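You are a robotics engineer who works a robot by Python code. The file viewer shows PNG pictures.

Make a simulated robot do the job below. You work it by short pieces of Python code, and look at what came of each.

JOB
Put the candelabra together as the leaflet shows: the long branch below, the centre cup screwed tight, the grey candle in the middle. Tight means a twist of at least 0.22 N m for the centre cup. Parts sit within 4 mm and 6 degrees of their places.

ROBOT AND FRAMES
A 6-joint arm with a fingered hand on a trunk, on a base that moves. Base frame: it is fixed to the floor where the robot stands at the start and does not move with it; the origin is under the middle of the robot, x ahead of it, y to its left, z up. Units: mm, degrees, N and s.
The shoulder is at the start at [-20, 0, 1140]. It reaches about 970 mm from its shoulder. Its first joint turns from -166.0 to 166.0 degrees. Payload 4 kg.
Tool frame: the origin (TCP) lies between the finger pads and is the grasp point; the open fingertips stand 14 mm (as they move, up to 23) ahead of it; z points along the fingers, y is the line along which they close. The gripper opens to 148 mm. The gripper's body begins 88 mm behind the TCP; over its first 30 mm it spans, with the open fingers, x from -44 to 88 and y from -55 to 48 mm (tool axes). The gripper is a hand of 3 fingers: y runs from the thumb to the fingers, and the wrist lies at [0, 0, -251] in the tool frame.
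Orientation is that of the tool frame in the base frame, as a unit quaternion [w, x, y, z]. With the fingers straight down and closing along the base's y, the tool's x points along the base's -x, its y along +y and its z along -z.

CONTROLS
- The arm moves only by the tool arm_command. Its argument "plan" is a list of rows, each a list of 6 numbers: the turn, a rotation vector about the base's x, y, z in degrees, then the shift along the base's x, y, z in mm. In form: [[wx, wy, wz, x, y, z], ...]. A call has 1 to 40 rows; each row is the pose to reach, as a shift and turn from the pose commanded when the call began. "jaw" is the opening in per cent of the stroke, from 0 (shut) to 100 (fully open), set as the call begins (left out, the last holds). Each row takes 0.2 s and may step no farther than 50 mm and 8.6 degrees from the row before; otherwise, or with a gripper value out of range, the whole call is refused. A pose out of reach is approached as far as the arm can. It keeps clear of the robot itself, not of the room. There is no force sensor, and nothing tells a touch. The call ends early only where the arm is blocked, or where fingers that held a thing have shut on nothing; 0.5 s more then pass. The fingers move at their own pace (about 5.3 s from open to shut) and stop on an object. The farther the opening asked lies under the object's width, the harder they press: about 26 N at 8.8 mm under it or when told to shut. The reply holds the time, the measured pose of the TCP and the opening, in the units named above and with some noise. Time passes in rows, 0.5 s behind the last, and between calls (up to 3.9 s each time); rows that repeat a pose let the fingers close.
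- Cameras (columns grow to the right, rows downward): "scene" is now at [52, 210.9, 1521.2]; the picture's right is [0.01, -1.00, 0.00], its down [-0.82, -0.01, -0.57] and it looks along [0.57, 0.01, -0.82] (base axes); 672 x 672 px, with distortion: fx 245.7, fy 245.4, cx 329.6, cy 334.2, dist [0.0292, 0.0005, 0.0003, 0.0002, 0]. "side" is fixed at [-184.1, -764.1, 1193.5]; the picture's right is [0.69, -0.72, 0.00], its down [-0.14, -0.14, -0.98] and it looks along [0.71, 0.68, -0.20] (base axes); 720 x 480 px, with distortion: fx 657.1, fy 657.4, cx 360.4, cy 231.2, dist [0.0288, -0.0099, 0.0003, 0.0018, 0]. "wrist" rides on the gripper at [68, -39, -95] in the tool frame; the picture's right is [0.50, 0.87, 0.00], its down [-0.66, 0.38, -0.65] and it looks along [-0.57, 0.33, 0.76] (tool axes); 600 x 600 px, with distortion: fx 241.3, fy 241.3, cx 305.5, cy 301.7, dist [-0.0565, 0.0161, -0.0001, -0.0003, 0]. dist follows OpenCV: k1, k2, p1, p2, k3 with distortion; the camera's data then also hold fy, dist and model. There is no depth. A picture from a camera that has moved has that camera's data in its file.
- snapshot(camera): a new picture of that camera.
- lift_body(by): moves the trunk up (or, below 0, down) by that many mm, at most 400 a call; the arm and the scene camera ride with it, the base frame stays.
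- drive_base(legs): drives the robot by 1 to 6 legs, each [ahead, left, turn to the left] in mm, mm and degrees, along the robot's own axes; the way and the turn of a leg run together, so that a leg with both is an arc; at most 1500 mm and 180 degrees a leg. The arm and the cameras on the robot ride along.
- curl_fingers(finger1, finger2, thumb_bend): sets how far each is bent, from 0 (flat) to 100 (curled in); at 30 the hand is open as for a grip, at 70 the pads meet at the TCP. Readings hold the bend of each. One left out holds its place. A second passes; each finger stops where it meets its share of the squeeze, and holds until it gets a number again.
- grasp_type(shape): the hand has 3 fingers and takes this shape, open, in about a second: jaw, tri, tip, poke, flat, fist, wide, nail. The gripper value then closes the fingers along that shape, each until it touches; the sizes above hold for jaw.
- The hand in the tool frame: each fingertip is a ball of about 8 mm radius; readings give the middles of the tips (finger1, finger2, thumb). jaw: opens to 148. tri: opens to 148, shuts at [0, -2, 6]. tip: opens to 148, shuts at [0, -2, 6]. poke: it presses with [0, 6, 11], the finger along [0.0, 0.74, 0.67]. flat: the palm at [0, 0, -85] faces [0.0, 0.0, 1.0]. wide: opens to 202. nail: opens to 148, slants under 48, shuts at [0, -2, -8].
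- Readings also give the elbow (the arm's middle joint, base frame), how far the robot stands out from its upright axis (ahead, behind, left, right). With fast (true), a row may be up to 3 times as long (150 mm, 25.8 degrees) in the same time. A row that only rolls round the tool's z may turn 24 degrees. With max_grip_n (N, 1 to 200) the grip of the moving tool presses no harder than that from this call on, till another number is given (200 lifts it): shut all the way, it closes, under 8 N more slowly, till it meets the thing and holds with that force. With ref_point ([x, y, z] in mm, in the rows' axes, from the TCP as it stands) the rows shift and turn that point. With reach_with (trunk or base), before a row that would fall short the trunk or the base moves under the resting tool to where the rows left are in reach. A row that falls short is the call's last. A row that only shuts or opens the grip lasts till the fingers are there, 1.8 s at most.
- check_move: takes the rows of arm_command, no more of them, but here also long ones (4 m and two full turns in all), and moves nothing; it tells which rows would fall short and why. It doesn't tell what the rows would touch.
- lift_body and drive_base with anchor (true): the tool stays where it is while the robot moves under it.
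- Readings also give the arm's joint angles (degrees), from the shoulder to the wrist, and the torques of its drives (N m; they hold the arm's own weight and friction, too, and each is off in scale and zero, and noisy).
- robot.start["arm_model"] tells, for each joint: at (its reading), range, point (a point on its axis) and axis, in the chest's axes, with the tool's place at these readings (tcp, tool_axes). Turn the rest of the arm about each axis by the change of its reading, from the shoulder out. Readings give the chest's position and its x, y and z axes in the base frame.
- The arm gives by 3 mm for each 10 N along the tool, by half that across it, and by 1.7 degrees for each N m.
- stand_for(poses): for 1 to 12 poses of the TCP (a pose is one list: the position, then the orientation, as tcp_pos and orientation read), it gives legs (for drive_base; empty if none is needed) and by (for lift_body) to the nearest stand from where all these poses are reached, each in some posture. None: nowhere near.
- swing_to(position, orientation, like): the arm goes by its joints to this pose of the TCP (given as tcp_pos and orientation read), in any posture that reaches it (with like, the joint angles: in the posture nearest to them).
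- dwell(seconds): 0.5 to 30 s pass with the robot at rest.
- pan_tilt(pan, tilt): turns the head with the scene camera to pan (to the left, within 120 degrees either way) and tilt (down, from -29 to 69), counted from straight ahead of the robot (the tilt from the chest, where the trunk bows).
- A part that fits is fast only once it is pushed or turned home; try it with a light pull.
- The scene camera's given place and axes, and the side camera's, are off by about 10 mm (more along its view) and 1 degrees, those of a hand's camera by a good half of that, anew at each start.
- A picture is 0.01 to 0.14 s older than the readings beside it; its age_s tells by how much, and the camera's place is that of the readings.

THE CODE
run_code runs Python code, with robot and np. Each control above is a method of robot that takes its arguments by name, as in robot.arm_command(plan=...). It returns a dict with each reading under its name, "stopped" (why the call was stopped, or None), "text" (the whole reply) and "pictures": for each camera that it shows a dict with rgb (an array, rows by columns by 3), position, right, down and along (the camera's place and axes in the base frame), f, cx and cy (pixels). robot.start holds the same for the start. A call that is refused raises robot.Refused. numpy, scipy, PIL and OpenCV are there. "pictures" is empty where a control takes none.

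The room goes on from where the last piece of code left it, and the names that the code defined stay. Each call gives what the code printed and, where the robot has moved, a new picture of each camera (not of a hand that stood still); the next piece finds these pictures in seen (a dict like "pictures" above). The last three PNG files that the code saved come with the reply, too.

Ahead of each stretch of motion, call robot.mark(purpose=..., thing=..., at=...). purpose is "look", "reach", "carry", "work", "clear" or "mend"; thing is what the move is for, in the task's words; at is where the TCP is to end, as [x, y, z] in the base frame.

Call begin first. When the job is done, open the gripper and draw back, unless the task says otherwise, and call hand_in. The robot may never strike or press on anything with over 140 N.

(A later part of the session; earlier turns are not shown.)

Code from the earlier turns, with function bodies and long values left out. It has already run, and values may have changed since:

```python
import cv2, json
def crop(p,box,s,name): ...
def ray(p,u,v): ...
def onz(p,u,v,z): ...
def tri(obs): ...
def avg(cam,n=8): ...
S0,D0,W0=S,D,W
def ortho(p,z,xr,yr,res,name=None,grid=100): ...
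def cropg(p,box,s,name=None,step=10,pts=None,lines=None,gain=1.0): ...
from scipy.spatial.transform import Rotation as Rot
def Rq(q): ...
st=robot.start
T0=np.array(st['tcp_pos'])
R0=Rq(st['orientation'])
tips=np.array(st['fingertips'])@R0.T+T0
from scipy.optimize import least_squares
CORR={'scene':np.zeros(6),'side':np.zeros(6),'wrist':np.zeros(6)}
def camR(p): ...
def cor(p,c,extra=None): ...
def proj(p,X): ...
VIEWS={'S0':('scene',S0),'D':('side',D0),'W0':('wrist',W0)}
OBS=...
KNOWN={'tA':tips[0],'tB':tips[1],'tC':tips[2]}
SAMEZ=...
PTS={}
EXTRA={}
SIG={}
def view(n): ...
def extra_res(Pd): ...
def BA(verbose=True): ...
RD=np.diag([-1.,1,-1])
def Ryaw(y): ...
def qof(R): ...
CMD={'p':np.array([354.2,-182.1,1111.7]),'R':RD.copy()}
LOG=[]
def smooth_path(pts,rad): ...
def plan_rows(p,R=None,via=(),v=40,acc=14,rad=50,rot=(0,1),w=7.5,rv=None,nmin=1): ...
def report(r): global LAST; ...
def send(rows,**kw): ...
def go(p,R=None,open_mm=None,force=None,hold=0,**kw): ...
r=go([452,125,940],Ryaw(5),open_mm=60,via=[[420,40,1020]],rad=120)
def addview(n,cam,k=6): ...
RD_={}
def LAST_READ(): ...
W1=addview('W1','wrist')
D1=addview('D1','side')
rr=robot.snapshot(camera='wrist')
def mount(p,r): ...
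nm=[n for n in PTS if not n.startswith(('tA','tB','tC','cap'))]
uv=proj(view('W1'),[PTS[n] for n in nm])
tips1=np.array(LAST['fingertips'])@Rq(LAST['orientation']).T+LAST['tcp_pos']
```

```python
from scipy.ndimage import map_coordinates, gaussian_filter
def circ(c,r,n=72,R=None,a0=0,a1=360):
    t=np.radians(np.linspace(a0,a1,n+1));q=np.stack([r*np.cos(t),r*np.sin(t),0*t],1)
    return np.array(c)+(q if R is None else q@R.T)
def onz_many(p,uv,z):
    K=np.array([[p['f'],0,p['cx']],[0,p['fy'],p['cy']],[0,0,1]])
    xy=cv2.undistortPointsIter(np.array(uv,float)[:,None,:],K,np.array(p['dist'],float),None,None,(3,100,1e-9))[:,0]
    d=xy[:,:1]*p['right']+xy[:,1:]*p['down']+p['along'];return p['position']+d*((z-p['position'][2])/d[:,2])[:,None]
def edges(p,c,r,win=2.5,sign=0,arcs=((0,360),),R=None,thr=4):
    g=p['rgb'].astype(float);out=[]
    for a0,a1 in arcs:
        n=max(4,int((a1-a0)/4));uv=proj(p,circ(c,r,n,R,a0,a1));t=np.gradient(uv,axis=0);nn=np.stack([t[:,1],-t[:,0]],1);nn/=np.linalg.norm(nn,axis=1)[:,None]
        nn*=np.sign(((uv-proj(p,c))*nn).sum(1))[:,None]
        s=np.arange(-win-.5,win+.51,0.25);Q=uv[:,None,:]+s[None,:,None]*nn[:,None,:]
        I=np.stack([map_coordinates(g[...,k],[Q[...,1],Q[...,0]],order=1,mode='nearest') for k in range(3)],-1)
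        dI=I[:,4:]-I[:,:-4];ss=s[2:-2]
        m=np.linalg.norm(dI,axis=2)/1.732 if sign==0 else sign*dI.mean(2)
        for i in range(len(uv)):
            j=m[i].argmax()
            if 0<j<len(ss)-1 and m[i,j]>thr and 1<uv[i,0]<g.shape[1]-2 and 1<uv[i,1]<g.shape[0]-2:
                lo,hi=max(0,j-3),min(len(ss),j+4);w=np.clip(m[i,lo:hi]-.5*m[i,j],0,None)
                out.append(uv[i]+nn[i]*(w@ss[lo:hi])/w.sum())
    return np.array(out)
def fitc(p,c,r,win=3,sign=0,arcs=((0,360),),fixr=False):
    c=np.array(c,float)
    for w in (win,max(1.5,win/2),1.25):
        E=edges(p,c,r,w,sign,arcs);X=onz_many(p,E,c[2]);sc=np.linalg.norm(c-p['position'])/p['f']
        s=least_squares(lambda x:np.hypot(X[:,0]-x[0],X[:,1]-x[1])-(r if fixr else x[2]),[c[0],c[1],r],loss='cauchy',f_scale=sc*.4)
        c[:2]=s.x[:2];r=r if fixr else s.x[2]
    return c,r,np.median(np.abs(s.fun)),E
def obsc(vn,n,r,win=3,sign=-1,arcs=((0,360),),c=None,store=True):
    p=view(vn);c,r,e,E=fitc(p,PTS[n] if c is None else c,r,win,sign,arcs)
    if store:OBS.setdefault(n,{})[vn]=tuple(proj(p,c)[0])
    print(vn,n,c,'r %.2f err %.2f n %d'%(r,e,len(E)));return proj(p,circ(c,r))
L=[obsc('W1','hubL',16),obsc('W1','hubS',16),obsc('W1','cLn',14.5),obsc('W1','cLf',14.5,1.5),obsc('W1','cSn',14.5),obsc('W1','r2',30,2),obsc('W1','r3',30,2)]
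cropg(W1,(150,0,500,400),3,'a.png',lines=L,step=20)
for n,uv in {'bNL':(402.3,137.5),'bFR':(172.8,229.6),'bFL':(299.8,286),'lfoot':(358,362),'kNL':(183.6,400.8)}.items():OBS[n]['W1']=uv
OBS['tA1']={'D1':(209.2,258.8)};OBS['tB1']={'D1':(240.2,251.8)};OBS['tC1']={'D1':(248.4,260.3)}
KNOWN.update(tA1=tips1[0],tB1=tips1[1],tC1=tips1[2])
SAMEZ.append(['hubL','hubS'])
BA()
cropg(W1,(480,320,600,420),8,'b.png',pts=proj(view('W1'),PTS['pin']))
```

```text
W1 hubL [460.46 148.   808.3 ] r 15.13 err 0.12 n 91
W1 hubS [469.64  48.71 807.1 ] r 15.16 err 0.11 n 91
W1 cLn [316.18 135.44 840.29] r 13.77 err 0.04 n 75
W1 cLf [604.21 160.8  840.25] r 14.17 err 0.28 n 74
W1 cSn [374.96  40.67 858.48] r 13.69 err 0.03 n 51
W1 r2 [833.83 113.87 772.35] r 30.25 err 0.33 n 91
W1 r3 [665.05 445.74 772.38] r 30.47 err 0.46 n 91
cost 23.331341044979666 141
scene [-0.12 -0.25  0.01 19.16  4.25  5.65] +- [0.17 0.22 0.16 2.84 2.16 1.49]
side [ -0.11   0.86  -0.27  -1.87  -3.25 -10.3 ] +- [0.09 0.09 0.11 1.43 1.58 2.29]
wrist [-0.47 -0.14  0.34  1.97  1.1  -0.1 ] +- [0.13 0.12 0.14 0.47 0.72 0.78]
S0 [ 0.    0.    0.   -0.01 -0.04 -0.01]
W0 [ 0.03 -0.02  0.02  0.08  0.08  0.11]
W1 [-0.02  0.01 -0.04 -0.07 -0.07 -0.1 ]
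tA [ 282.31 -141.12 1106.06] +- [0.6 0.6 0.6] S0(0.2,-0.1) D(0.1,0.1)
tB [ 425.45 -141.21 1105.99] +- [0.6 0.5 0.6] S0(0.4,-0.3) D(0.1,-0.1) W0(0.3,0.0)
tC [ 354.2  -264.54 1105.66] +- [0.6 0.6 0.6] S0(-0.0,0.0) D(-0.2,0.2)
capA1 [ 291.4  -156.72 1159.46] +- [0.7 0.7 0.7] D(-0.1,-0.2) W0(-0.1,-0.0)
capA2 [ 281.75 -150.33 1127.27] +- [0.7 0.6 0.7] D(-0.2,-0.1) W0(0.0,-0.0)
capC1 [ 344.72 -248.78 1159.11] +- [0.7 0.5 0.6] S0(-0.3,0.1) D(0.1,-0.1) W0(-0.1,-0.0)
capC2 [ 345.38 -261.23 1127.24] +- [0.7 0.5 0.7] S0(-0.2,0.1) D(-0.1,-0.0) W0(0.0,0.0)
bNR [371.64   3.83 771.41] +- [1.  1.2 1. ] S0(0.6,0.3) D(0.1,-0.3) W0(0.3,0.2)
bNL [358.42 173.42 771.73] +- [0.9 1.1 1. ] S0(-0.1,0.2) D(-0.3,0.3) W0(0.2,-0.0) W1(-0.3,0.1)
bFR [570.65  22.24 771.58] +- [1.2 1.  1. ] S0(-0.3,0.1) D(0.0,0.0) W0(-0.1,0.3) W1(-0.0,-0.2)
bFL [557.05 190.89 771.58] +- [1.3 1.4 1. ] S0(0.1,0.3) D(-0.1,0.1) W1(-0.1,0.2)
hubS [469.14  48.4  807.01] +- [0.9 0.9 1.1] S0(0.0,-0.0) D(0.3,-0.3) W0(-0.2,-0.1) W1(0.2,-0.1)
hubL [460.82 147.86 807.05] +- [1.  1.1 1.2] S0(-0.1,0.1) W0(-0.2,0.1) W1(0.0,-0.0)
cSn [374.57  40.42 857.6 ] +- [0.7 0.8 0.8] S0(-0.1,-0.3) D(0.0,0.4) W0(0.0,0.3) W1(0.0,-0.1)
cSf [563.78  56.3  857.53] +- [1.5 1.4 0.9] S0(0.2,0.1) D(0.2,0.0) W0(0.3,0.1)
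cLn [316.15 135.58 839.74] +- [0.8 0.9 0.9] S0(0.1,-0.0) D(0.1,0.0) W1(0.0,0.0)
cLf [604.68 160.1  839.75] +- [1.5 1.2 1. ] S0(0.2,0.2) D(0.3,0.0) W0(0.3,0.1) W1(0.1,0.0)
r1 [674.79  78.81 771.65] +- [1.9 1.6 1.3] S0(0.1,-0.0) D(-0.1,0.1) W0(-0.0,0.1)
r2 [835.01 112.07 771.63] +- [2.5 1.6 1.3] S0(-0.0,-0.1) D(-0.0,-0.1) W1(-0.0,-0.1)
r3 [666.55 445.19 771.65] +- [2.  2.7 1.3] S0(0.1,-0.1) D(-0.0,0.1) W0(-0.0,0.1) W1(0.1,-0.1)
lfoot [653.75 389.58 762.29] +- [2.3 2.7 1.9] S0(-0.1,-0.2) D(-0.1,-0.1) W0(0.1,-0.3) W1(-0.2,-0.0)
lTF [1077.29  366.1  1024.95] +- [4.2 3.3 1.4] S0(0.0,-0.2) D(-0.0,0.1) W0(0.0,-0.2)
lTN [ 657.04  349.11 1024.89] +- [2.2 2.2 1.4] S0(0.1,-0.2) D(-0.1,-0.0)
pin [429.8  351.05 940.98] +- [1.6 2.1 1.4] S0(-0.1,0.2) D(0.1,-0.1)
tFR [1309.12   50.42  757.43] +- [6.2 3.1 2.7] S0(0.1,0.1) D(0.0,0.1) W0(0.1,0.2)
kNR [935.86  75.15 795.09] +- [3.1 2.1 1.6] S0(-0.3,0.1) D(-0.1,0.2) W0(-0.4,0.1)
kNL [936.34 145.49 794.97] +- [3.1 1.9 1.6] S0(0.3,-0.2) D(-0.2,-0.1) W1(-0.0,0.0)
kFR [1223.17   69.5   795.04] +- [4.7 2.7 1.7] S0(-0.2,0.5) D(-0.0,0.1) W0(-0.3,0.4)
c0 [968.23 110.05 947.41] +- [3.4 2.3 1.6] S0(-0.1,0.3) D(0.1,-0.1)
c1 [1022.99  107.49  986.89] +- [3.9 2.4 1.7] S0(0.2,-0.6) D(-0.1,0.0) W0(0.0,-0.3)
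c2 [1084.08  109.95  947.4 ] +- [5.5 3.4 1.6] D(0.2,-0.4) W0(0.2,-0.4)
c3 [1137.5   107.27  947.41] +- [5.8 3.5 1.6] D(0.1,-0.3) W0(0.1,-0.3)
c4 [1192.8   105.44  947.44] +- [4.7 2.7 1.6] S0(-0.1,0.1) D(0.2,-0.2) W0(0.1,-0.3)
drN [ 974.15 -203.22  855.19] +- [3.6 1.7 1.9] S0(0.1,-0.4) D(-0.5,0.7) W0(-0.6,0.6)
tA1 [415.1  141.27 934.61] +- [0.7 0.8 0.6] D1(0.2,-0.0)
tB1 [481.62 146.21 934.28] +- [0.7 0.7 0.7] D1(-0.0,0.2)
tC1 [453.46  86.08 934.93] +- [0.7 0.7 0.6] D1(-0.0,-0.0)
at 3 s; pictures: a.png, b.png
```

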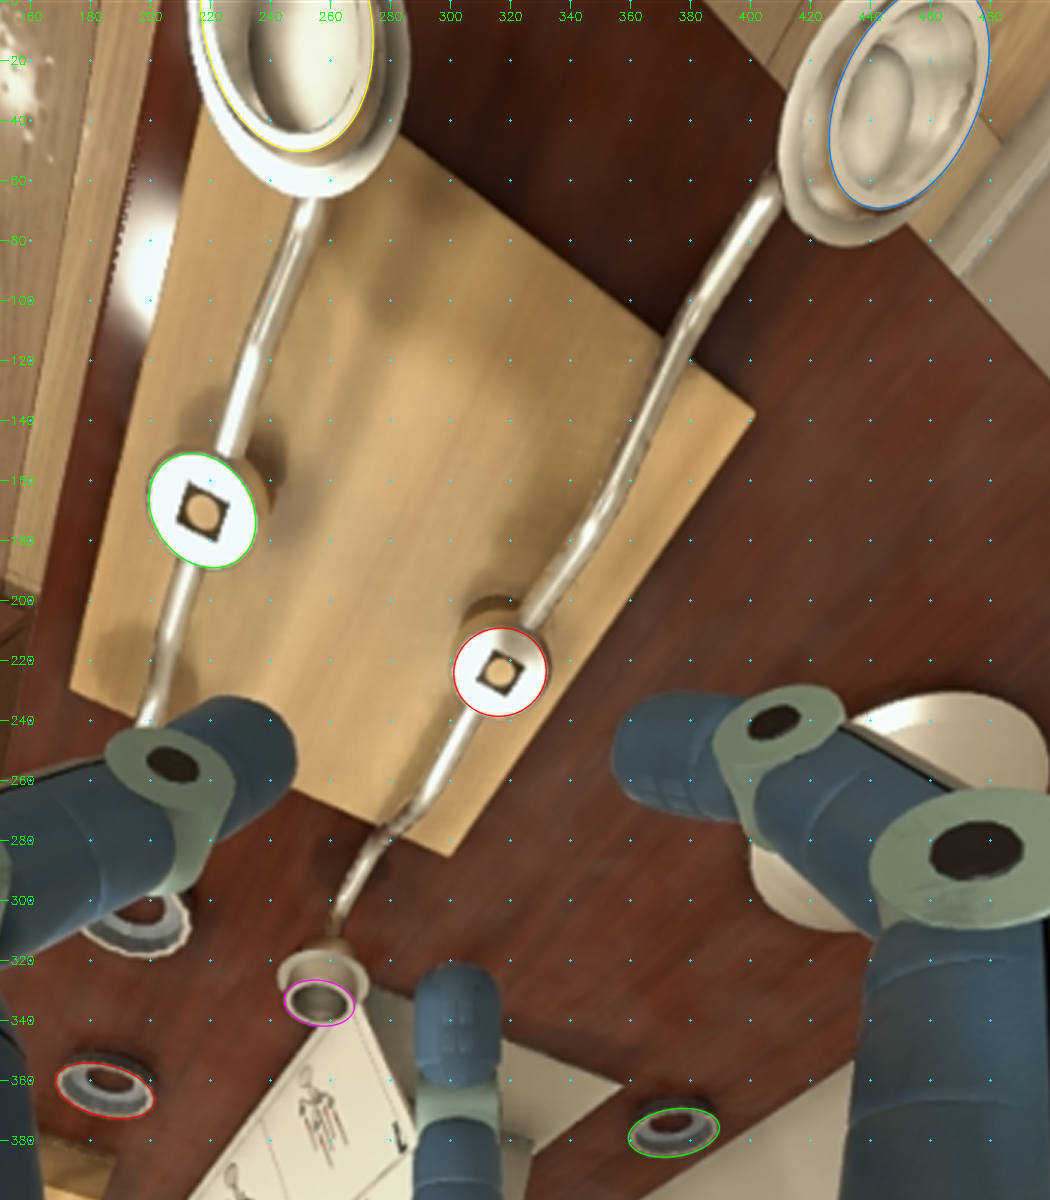

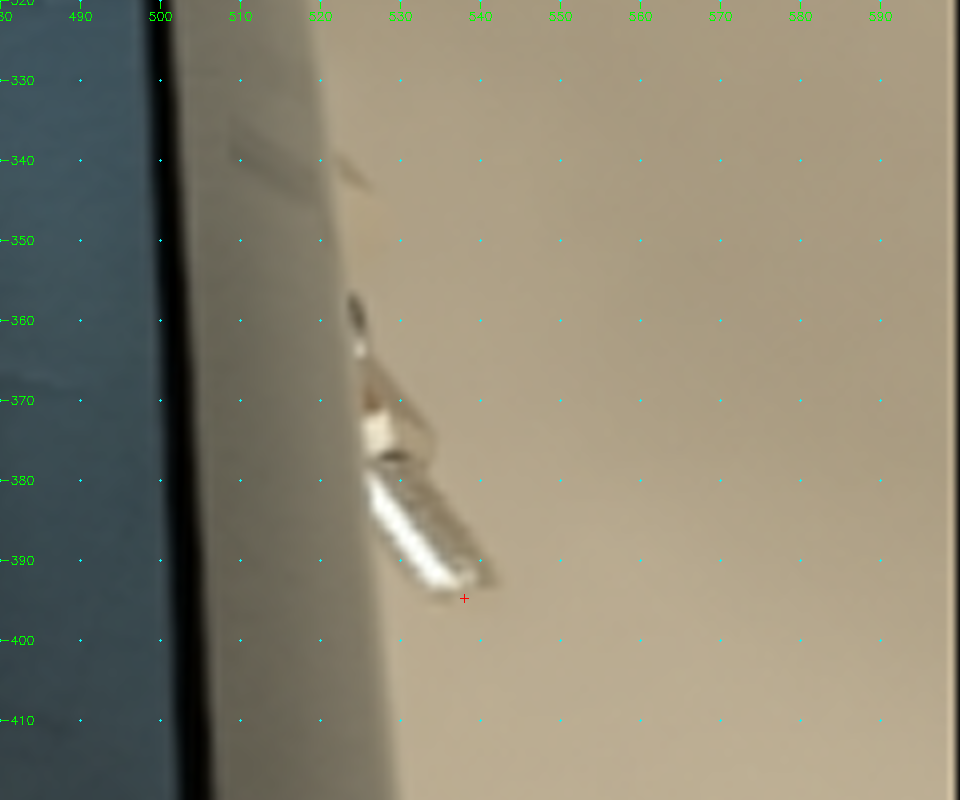

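```python
OBS['pin']['W1']=(538,393.5)
CMD['p']+=np.array([-1,-.3,.5])
robot.mark(purpose='reach',thing='long branch',at=[461,148,807])
r=go([460.7,147.9,807],Ryaw(5),open_mm=48,via=[[460.7,147.9,860]],rad=45,v=35,acc=10)
W2=addview('W2','wrist');print(mount(W2,LAST))
L=[obsc('W2','hubL',15.2,4)]
tp=np.array(LAST['fingertips'])@Rq(LAST['orientation']).T+LAST['tcp_pos']
cropg(W2,(200,200,420,380),5,'a.png',lines=L,pts=proj(view('W2'),tp))
D2=addview('D2','side');cropg(D2,(140,250,340,390),6,'b.png',pts=proj(view('D2'),tp))
```

```text
t 4.9 stop None tcp [459.8 148.1 806.4] err [-0.9  0.2 -0.6] rot err [0.   0.   0.27] grip 47.4
   tips [[27.0, 15.4, 6.2], [-26.8, 15.7, 5.9], [-0.4, -31.1, 5.9]] q [-16.9  44.1   0.  102.6  -4.1  27.  -74.7] tau [ -1.76 -13.66  -0.04  -6.07  -0.04   0.04   0.09]
(array([ 65.06, -38.99, -93.8 ]), array([[ 0.5 , -0.66, -0.57],
       [ 0.87,  0.38,  0.33],
       [-0.  , -0.65,  0.76]]))
W2 hubL [461.21 148.08 807.05] r 15.17 err 0.07 n 68
at 5 s; pictures: scene, wrist, side, a.png, b.png
```

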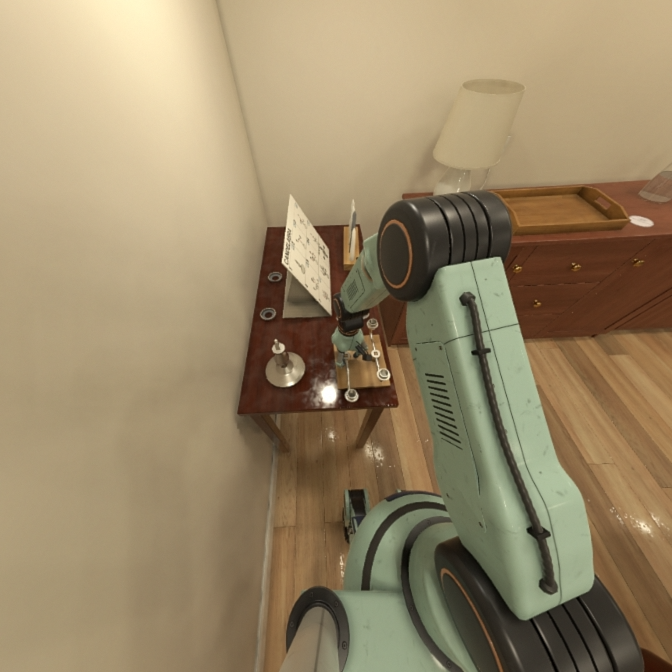

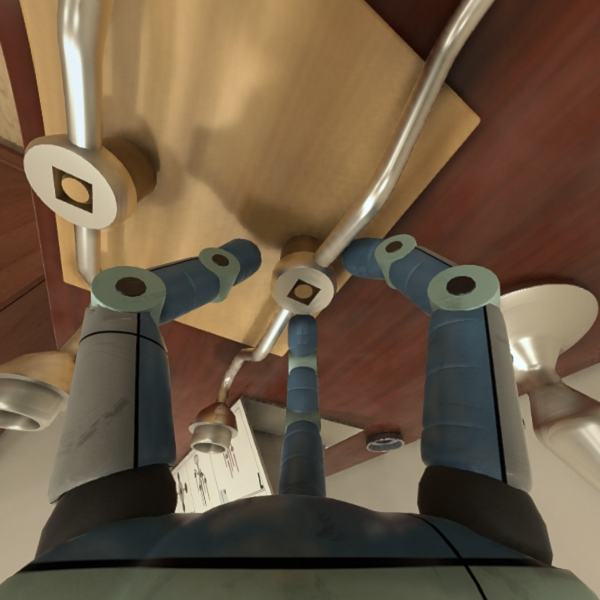

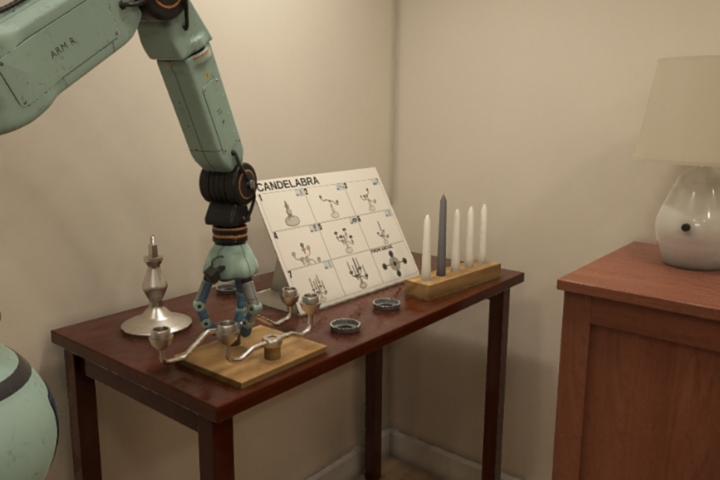

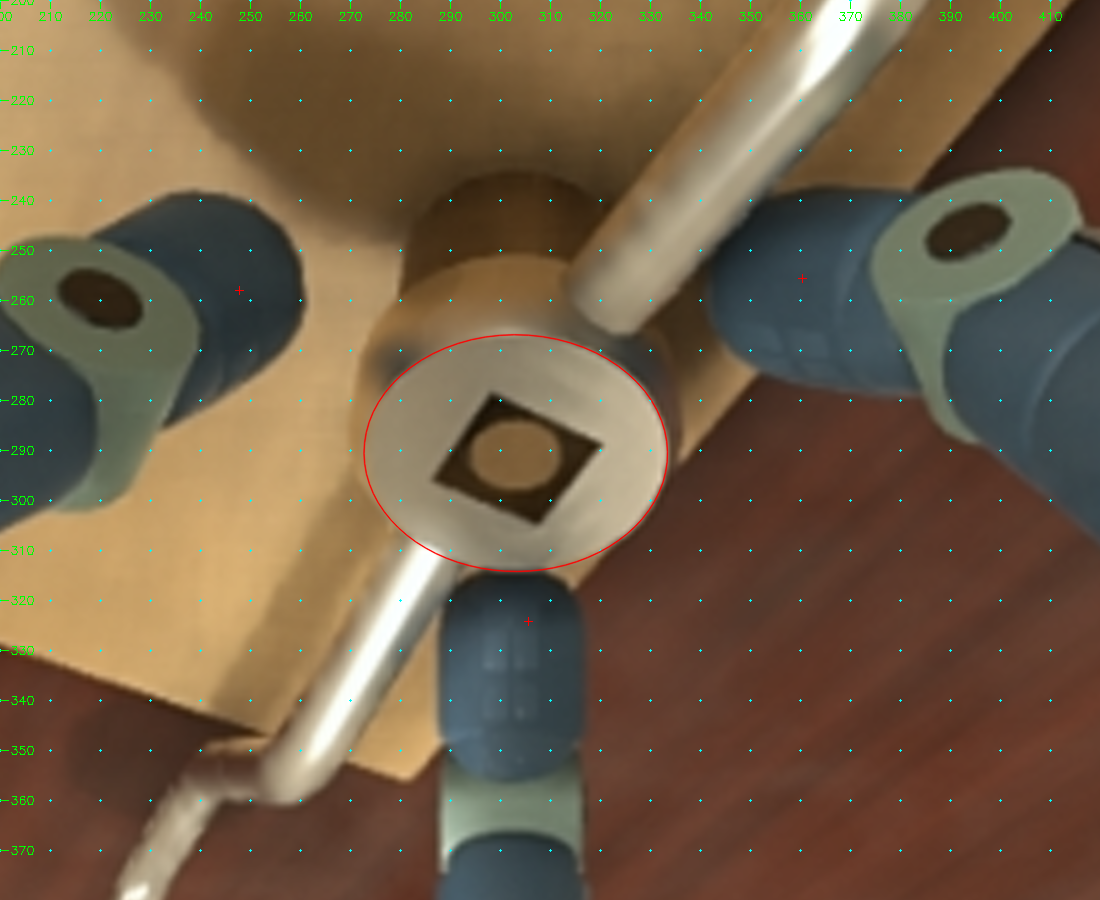

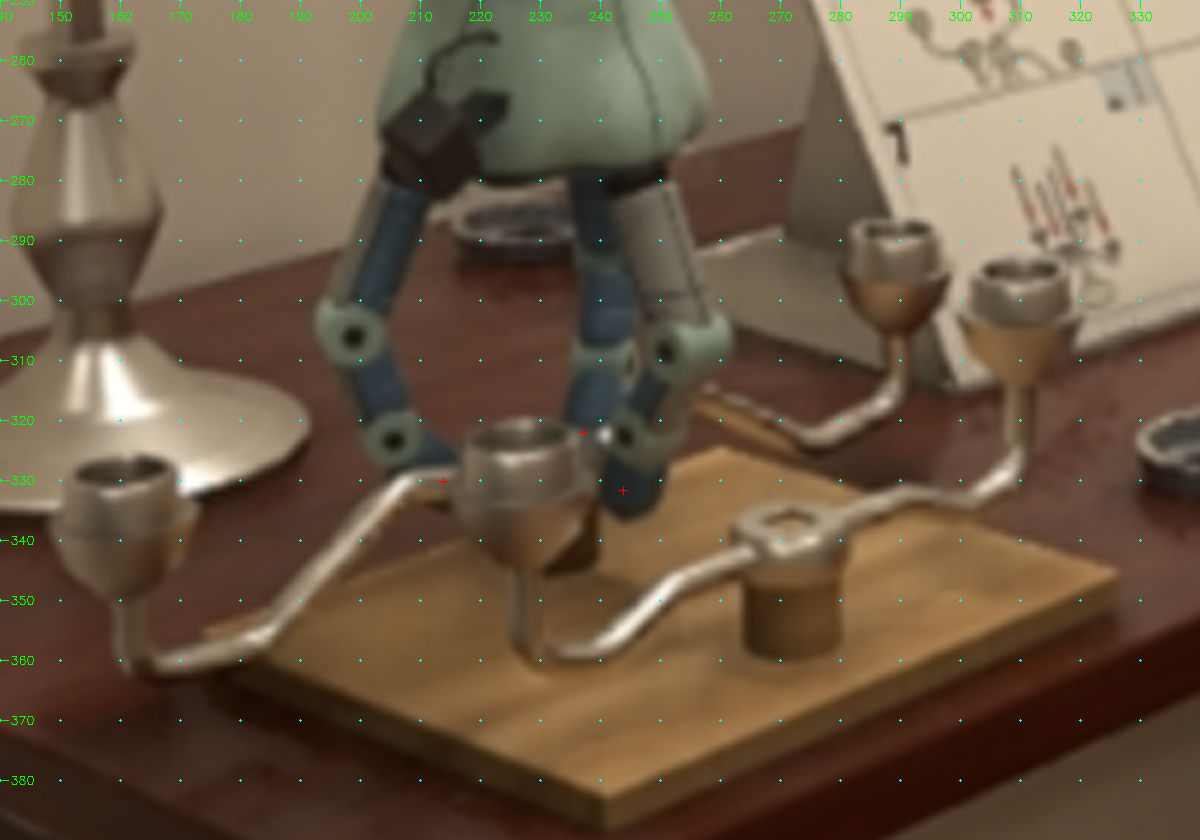

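```python
robot.mark(purpose='reach',thing='long branch',at=[461,148,807])
Z=[0.]*6
r=send([Z],jaw=0)
W3=addview('W3','wrist');print(mount(W3,LAST),W3['position'],W2['position'])
p=view('W3');c,rad,e,E=fitc(p,PTS['hubL'],15.2,4,-1);print(c,rad,e)
tp=np.array(LAST['fingertips'])@Rq(LAST['orientation']).T+LAST['tcp_pos']
cropg(W3,(200,200,420,380),5,'a.png',lines=[proj(p,circ(c,rad)),proj(p,circ(c-[0,0,12],16))],pts=proj(p,tp))
nm=[n for n in PTS if not n.startswith(('tA','tB','tC','cap'))]
cropg(W2,(0,80,600,500),2.3,'b.png',step=20,pts=proj(view('W2'),[PTS[n] for n in nm]))
```

```text
t 6.5 stop None tcp [459.7 148.  805.9] err [-1.   0.1 -1.1] rot err [0.   0.   0.27] grip 29.4
   tips [[18.2, 12.3, 4.6], [-17.2, 10.8, 5.4], [0.5, -21.6, 5.2]] q [-16.9  44.1   0.  102.6  -4.2  26.9 -74.7] tau [ -1.36 -14.44   0.22  -6.7    0.11   0.05   0.03]
(array([ 65.06, -38.99, -93.8 ]), array([[ 0.5 , -0.66, -0.57],
       [ 0.87,  0.38,  0.33],
       [-0.  , -0.65,  0.76]])) [398.5 103.2 899.7] [398.6 103.3 900.2]
[460.85 148.16 807.05] 15.12702039698262 0.053013077739764825
at 7 s; pictures: scene, wrist, side, a.png, b.png
```

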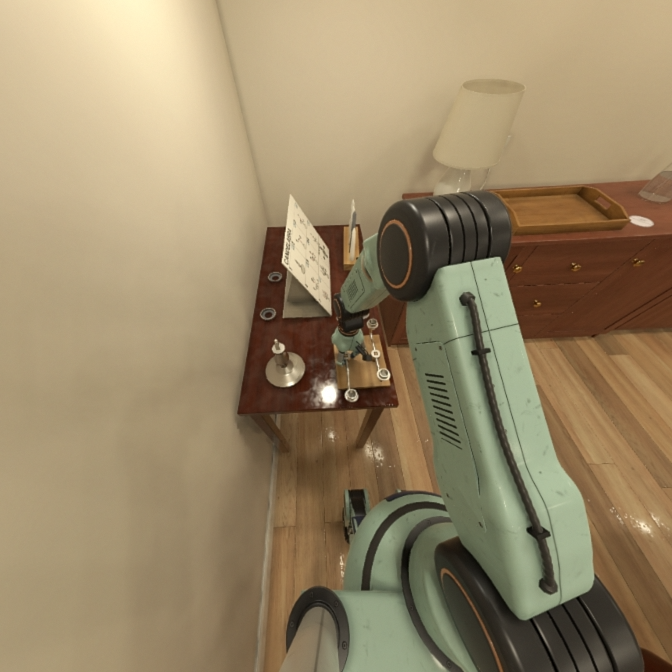

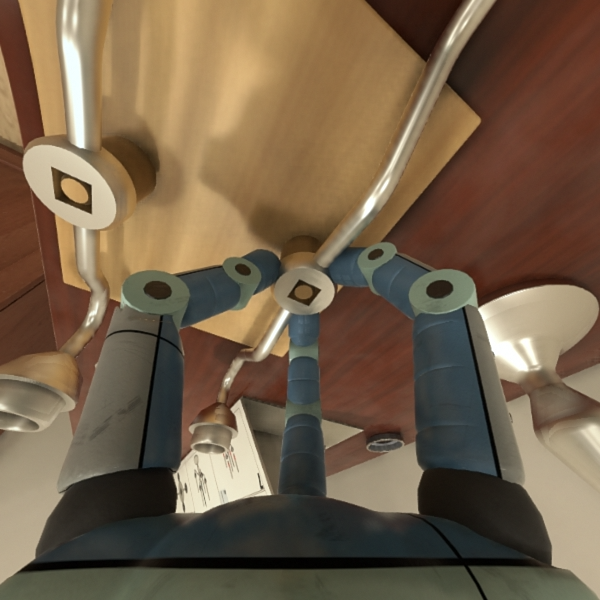

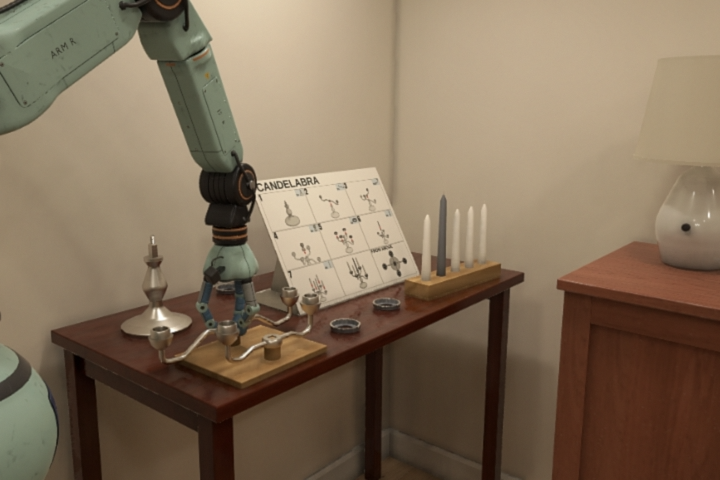

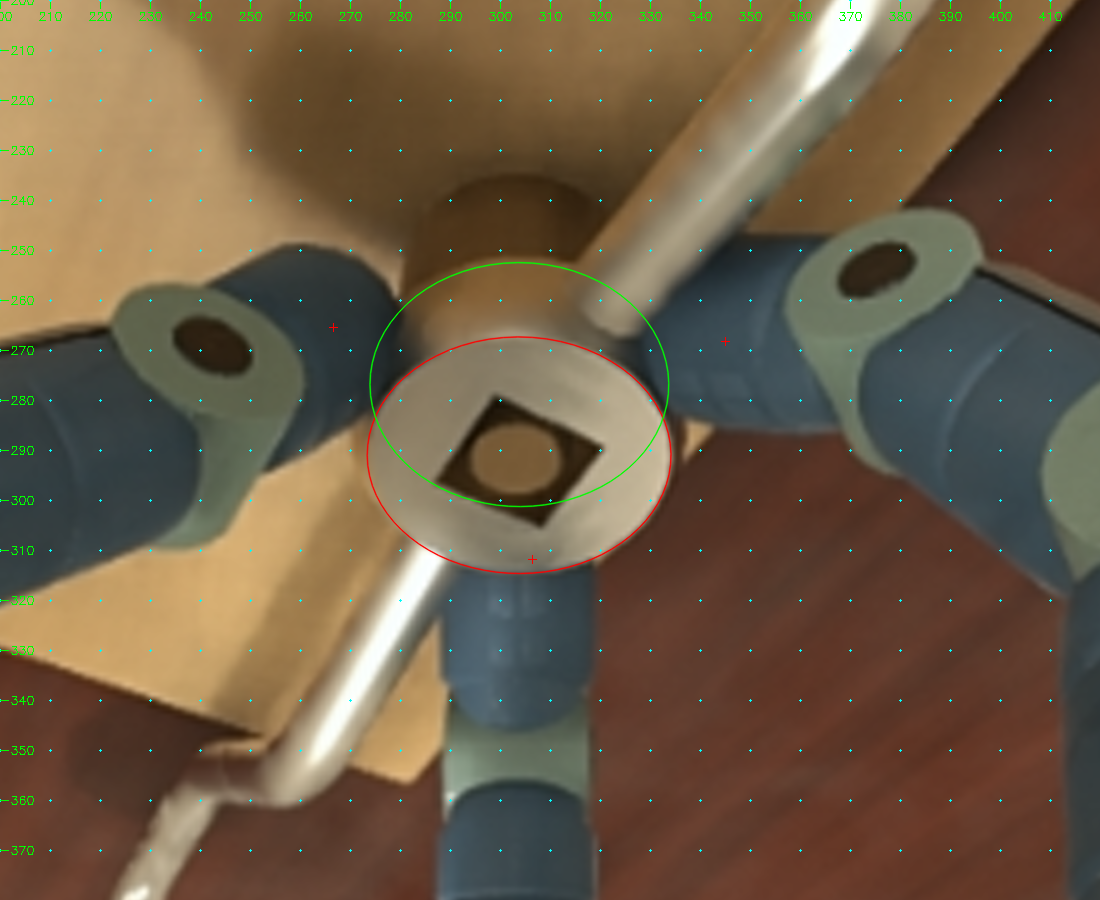

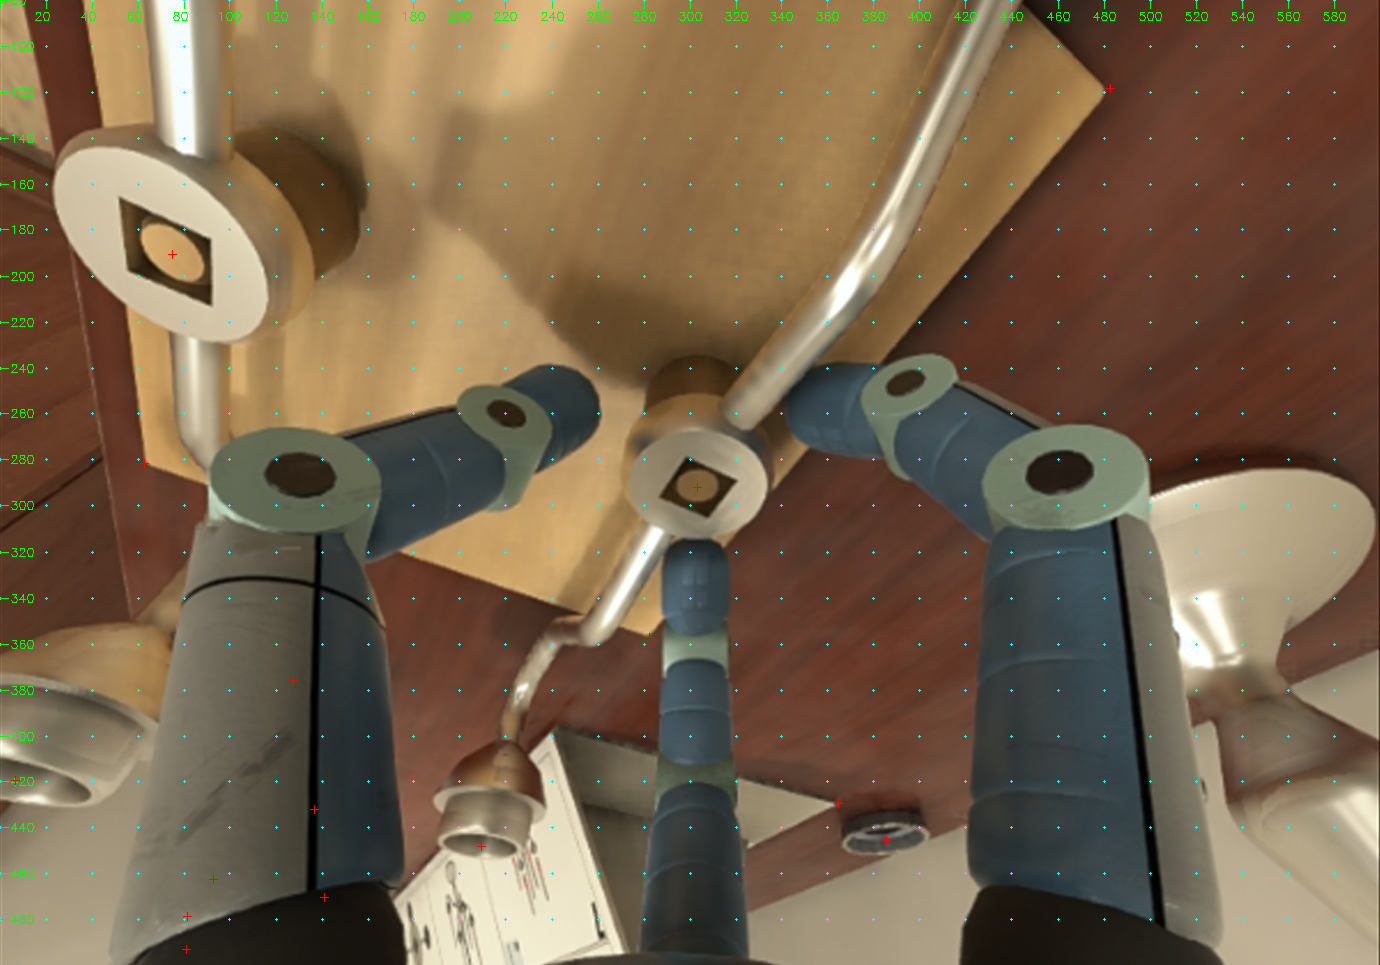

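```python
for n in ('W1','W2'):print(Rot.from_matrix(mount(VIEWS[n][1],RD_[n])[1]@mount(W0,st)[1].T).as_rotvec(degrees=True))
robot.mark(purpose='carry',thing='long branch',at=[430,351,915])
r=go([429.8,351,992],Ryaw(5),via=[[460.7,147.9,880],[445,215,992]],rad=[45,70],v=36,acc=9)
W4=addview('W4','wrist');print(mount(W4,LAST))
D4=addview('D4','side');S4=addview('S4','scene')
p=view('W4')
cropg(W4,(230,140,390,330),6,'a.png',pts=proj(p,PTS['pin']))
cropg(D4,(60,150,240,290),6,'b.png')
```

```text
[-0.2   0.01 -0.07]
[-0.16  0.06  0.12]
t 7.9 stop stopped in row 5: the held thing left the tool; the commanded pose is now the measured one tcp [455.3 168.9 908.7] err [  25.5 -182.1  -83.3] rot err [0.   0.   0.27] grip 11.5
   tips [[9.7, 5.0, 4.3], [-8.0, 3.6, 4.0], [0.0, -12.0, 4.8]] q [-19.7  32.2   0.  103.6  -3.7  37.9 -72.7] tau [ -1.18 -12.25   0.27  -8.38   0.25   0.13  -0.03]
time_s: 7.9
tcp_pos: [455.3, 168.9, 908.7]
orientation: [0.0, -0.046, 0.999, 0.0]
grip_width: 11.5
shape: jaw
bend: [69.0, 70.0, 68.0]
fingertips: [[9.7, 5.0, 4.3], [-8.0, 3.6, 4.0], [0.0, -12.0, 4.8]]
joint angles: [-19.7, 32.2, 0.0, 103.6, -3.7, 37.9, -72.7]
joint torques: [-1.18, -12.25, 0.27, -8.38, 0.25, 0.13, -0.03]
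elbow: [231.4, 77.9, 1408.7]
joints allow a turn about the tool's z of: [240.0, -100.0]
trunk travel left (down, up): [-288.0, 29.0]
robot x, y, heading: [2.5, 0.7, 0.1]
stands out: [514.0, 267.0, 334.0, 260.0]
chest position: [-48.8, 0.7, 1142.9]
chest axes: [[0.9932, 0.0, -0.1168], [0.0, 1.0, 0.0], [0.1168, 0.0, 0.9932]]
head pan, tilt: [0.6, 55.0]
stopped in row 5: the held thing left the tool; the commanded pose is now the measured one
(array([ 66.22, -39.8 , -94.38]), array([[ 0.5 , -0.66, -0.57],
       [ 0.87,  0.38,  0.33],
       [-0.  , -0.65,  0.76]]))
at 8 s; pictures: scene, wrist, side, a.png, b.png
```

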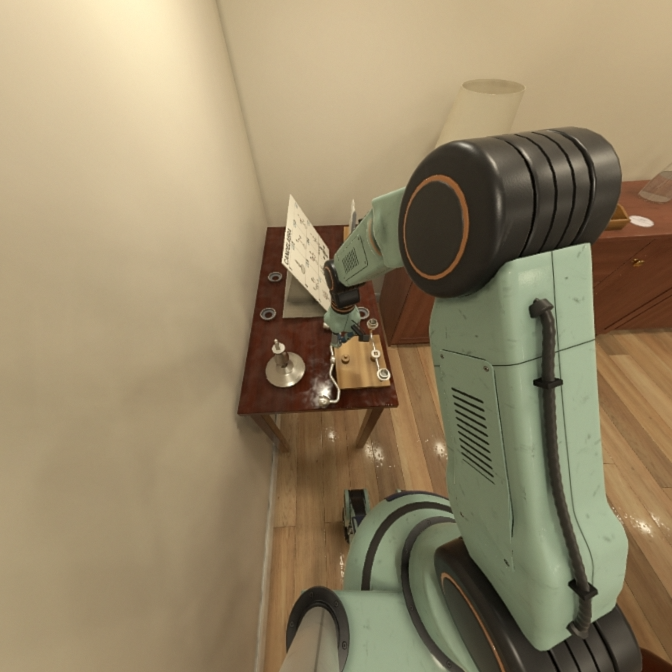

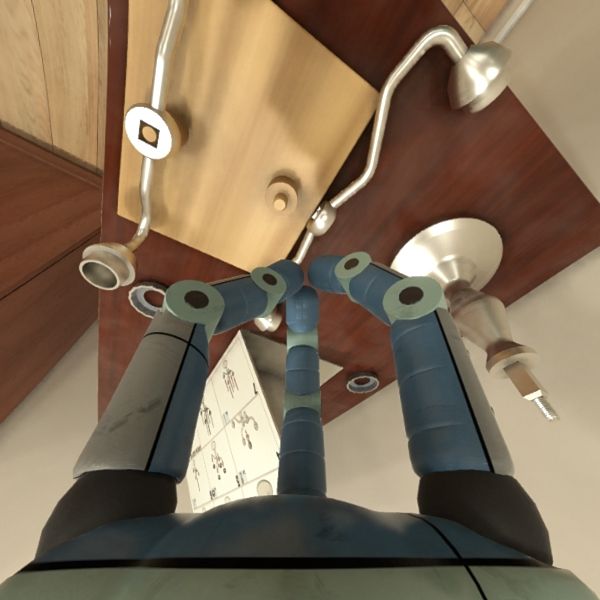

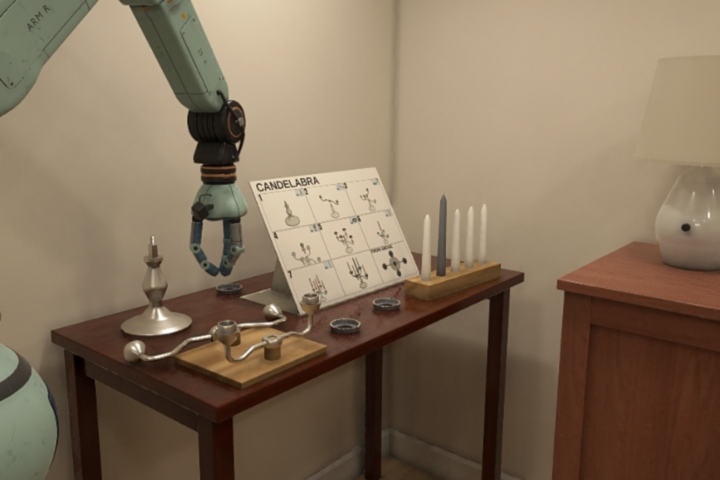

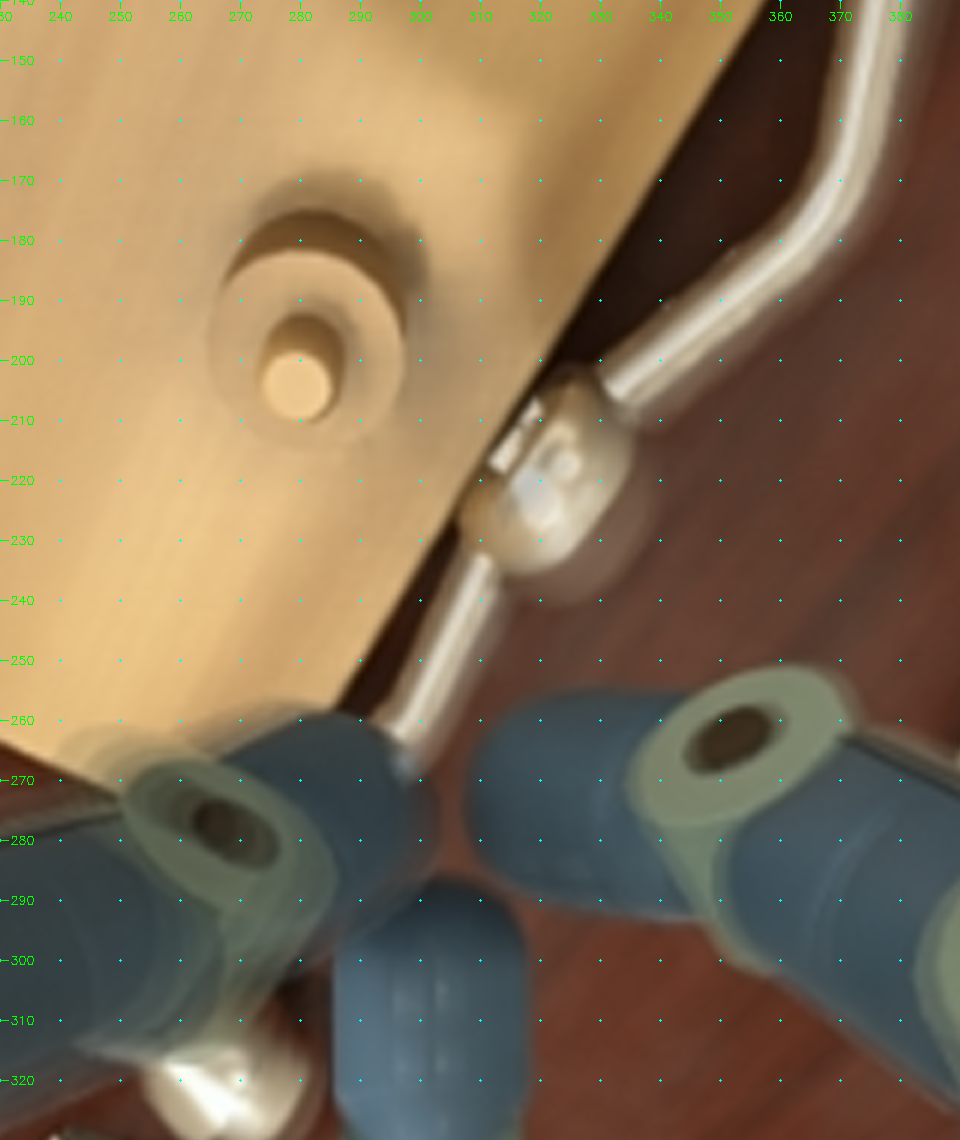

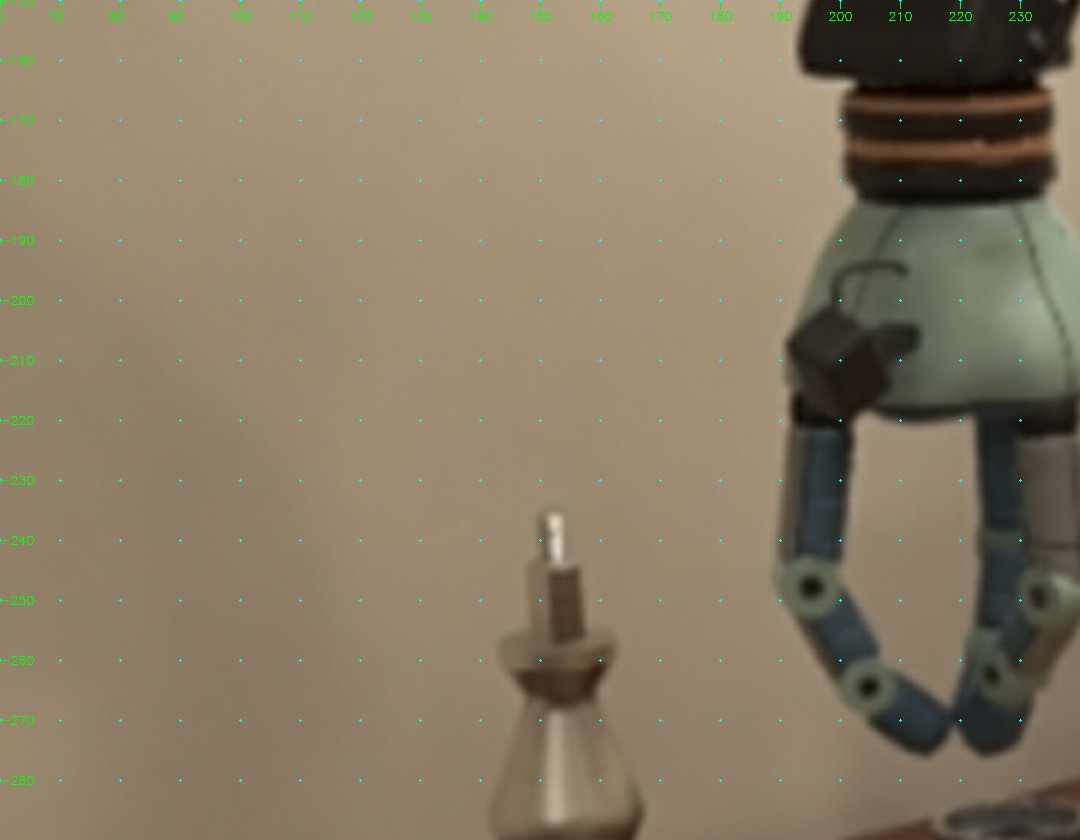

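```python
CMD['p']=np.array(LAST['tcp_pos'],float);CMD['R']=Rq(LAST['orientation'])
def send(rows,**kw):
    r=robot.arm_command(plan=rows,**kw)
    CMD['p']=CMD['p']+np.array(rows[-1][3:]);CMD['R']=Rot.from_rotvec(rows[-1][:3],degrees=True).as_matrix()@CMD['R']
    report(r)
    if r['stopped']:
        CMD['p']=np.array(r['tcp_pos'],float);CMD['R']=Rq(r['orientation'])
        raise RuntimeError(r['stopped'])
    return r
W4=addview('W4','wrist');D4=addview('D4','side');S4=addview('S4','scene')
print(W4['position'])
cropg(W4,(230,0,600,440),3,'a.png',step=20)
cropg(D4,(110,275,340,395),6,'b.png')
cropg(S4,(255,300,400,420),8,'c.png')
```

```text
[ 392.8  123.2 1003.2]
at 8 s; pictures: a.png, b.png, c.png
```

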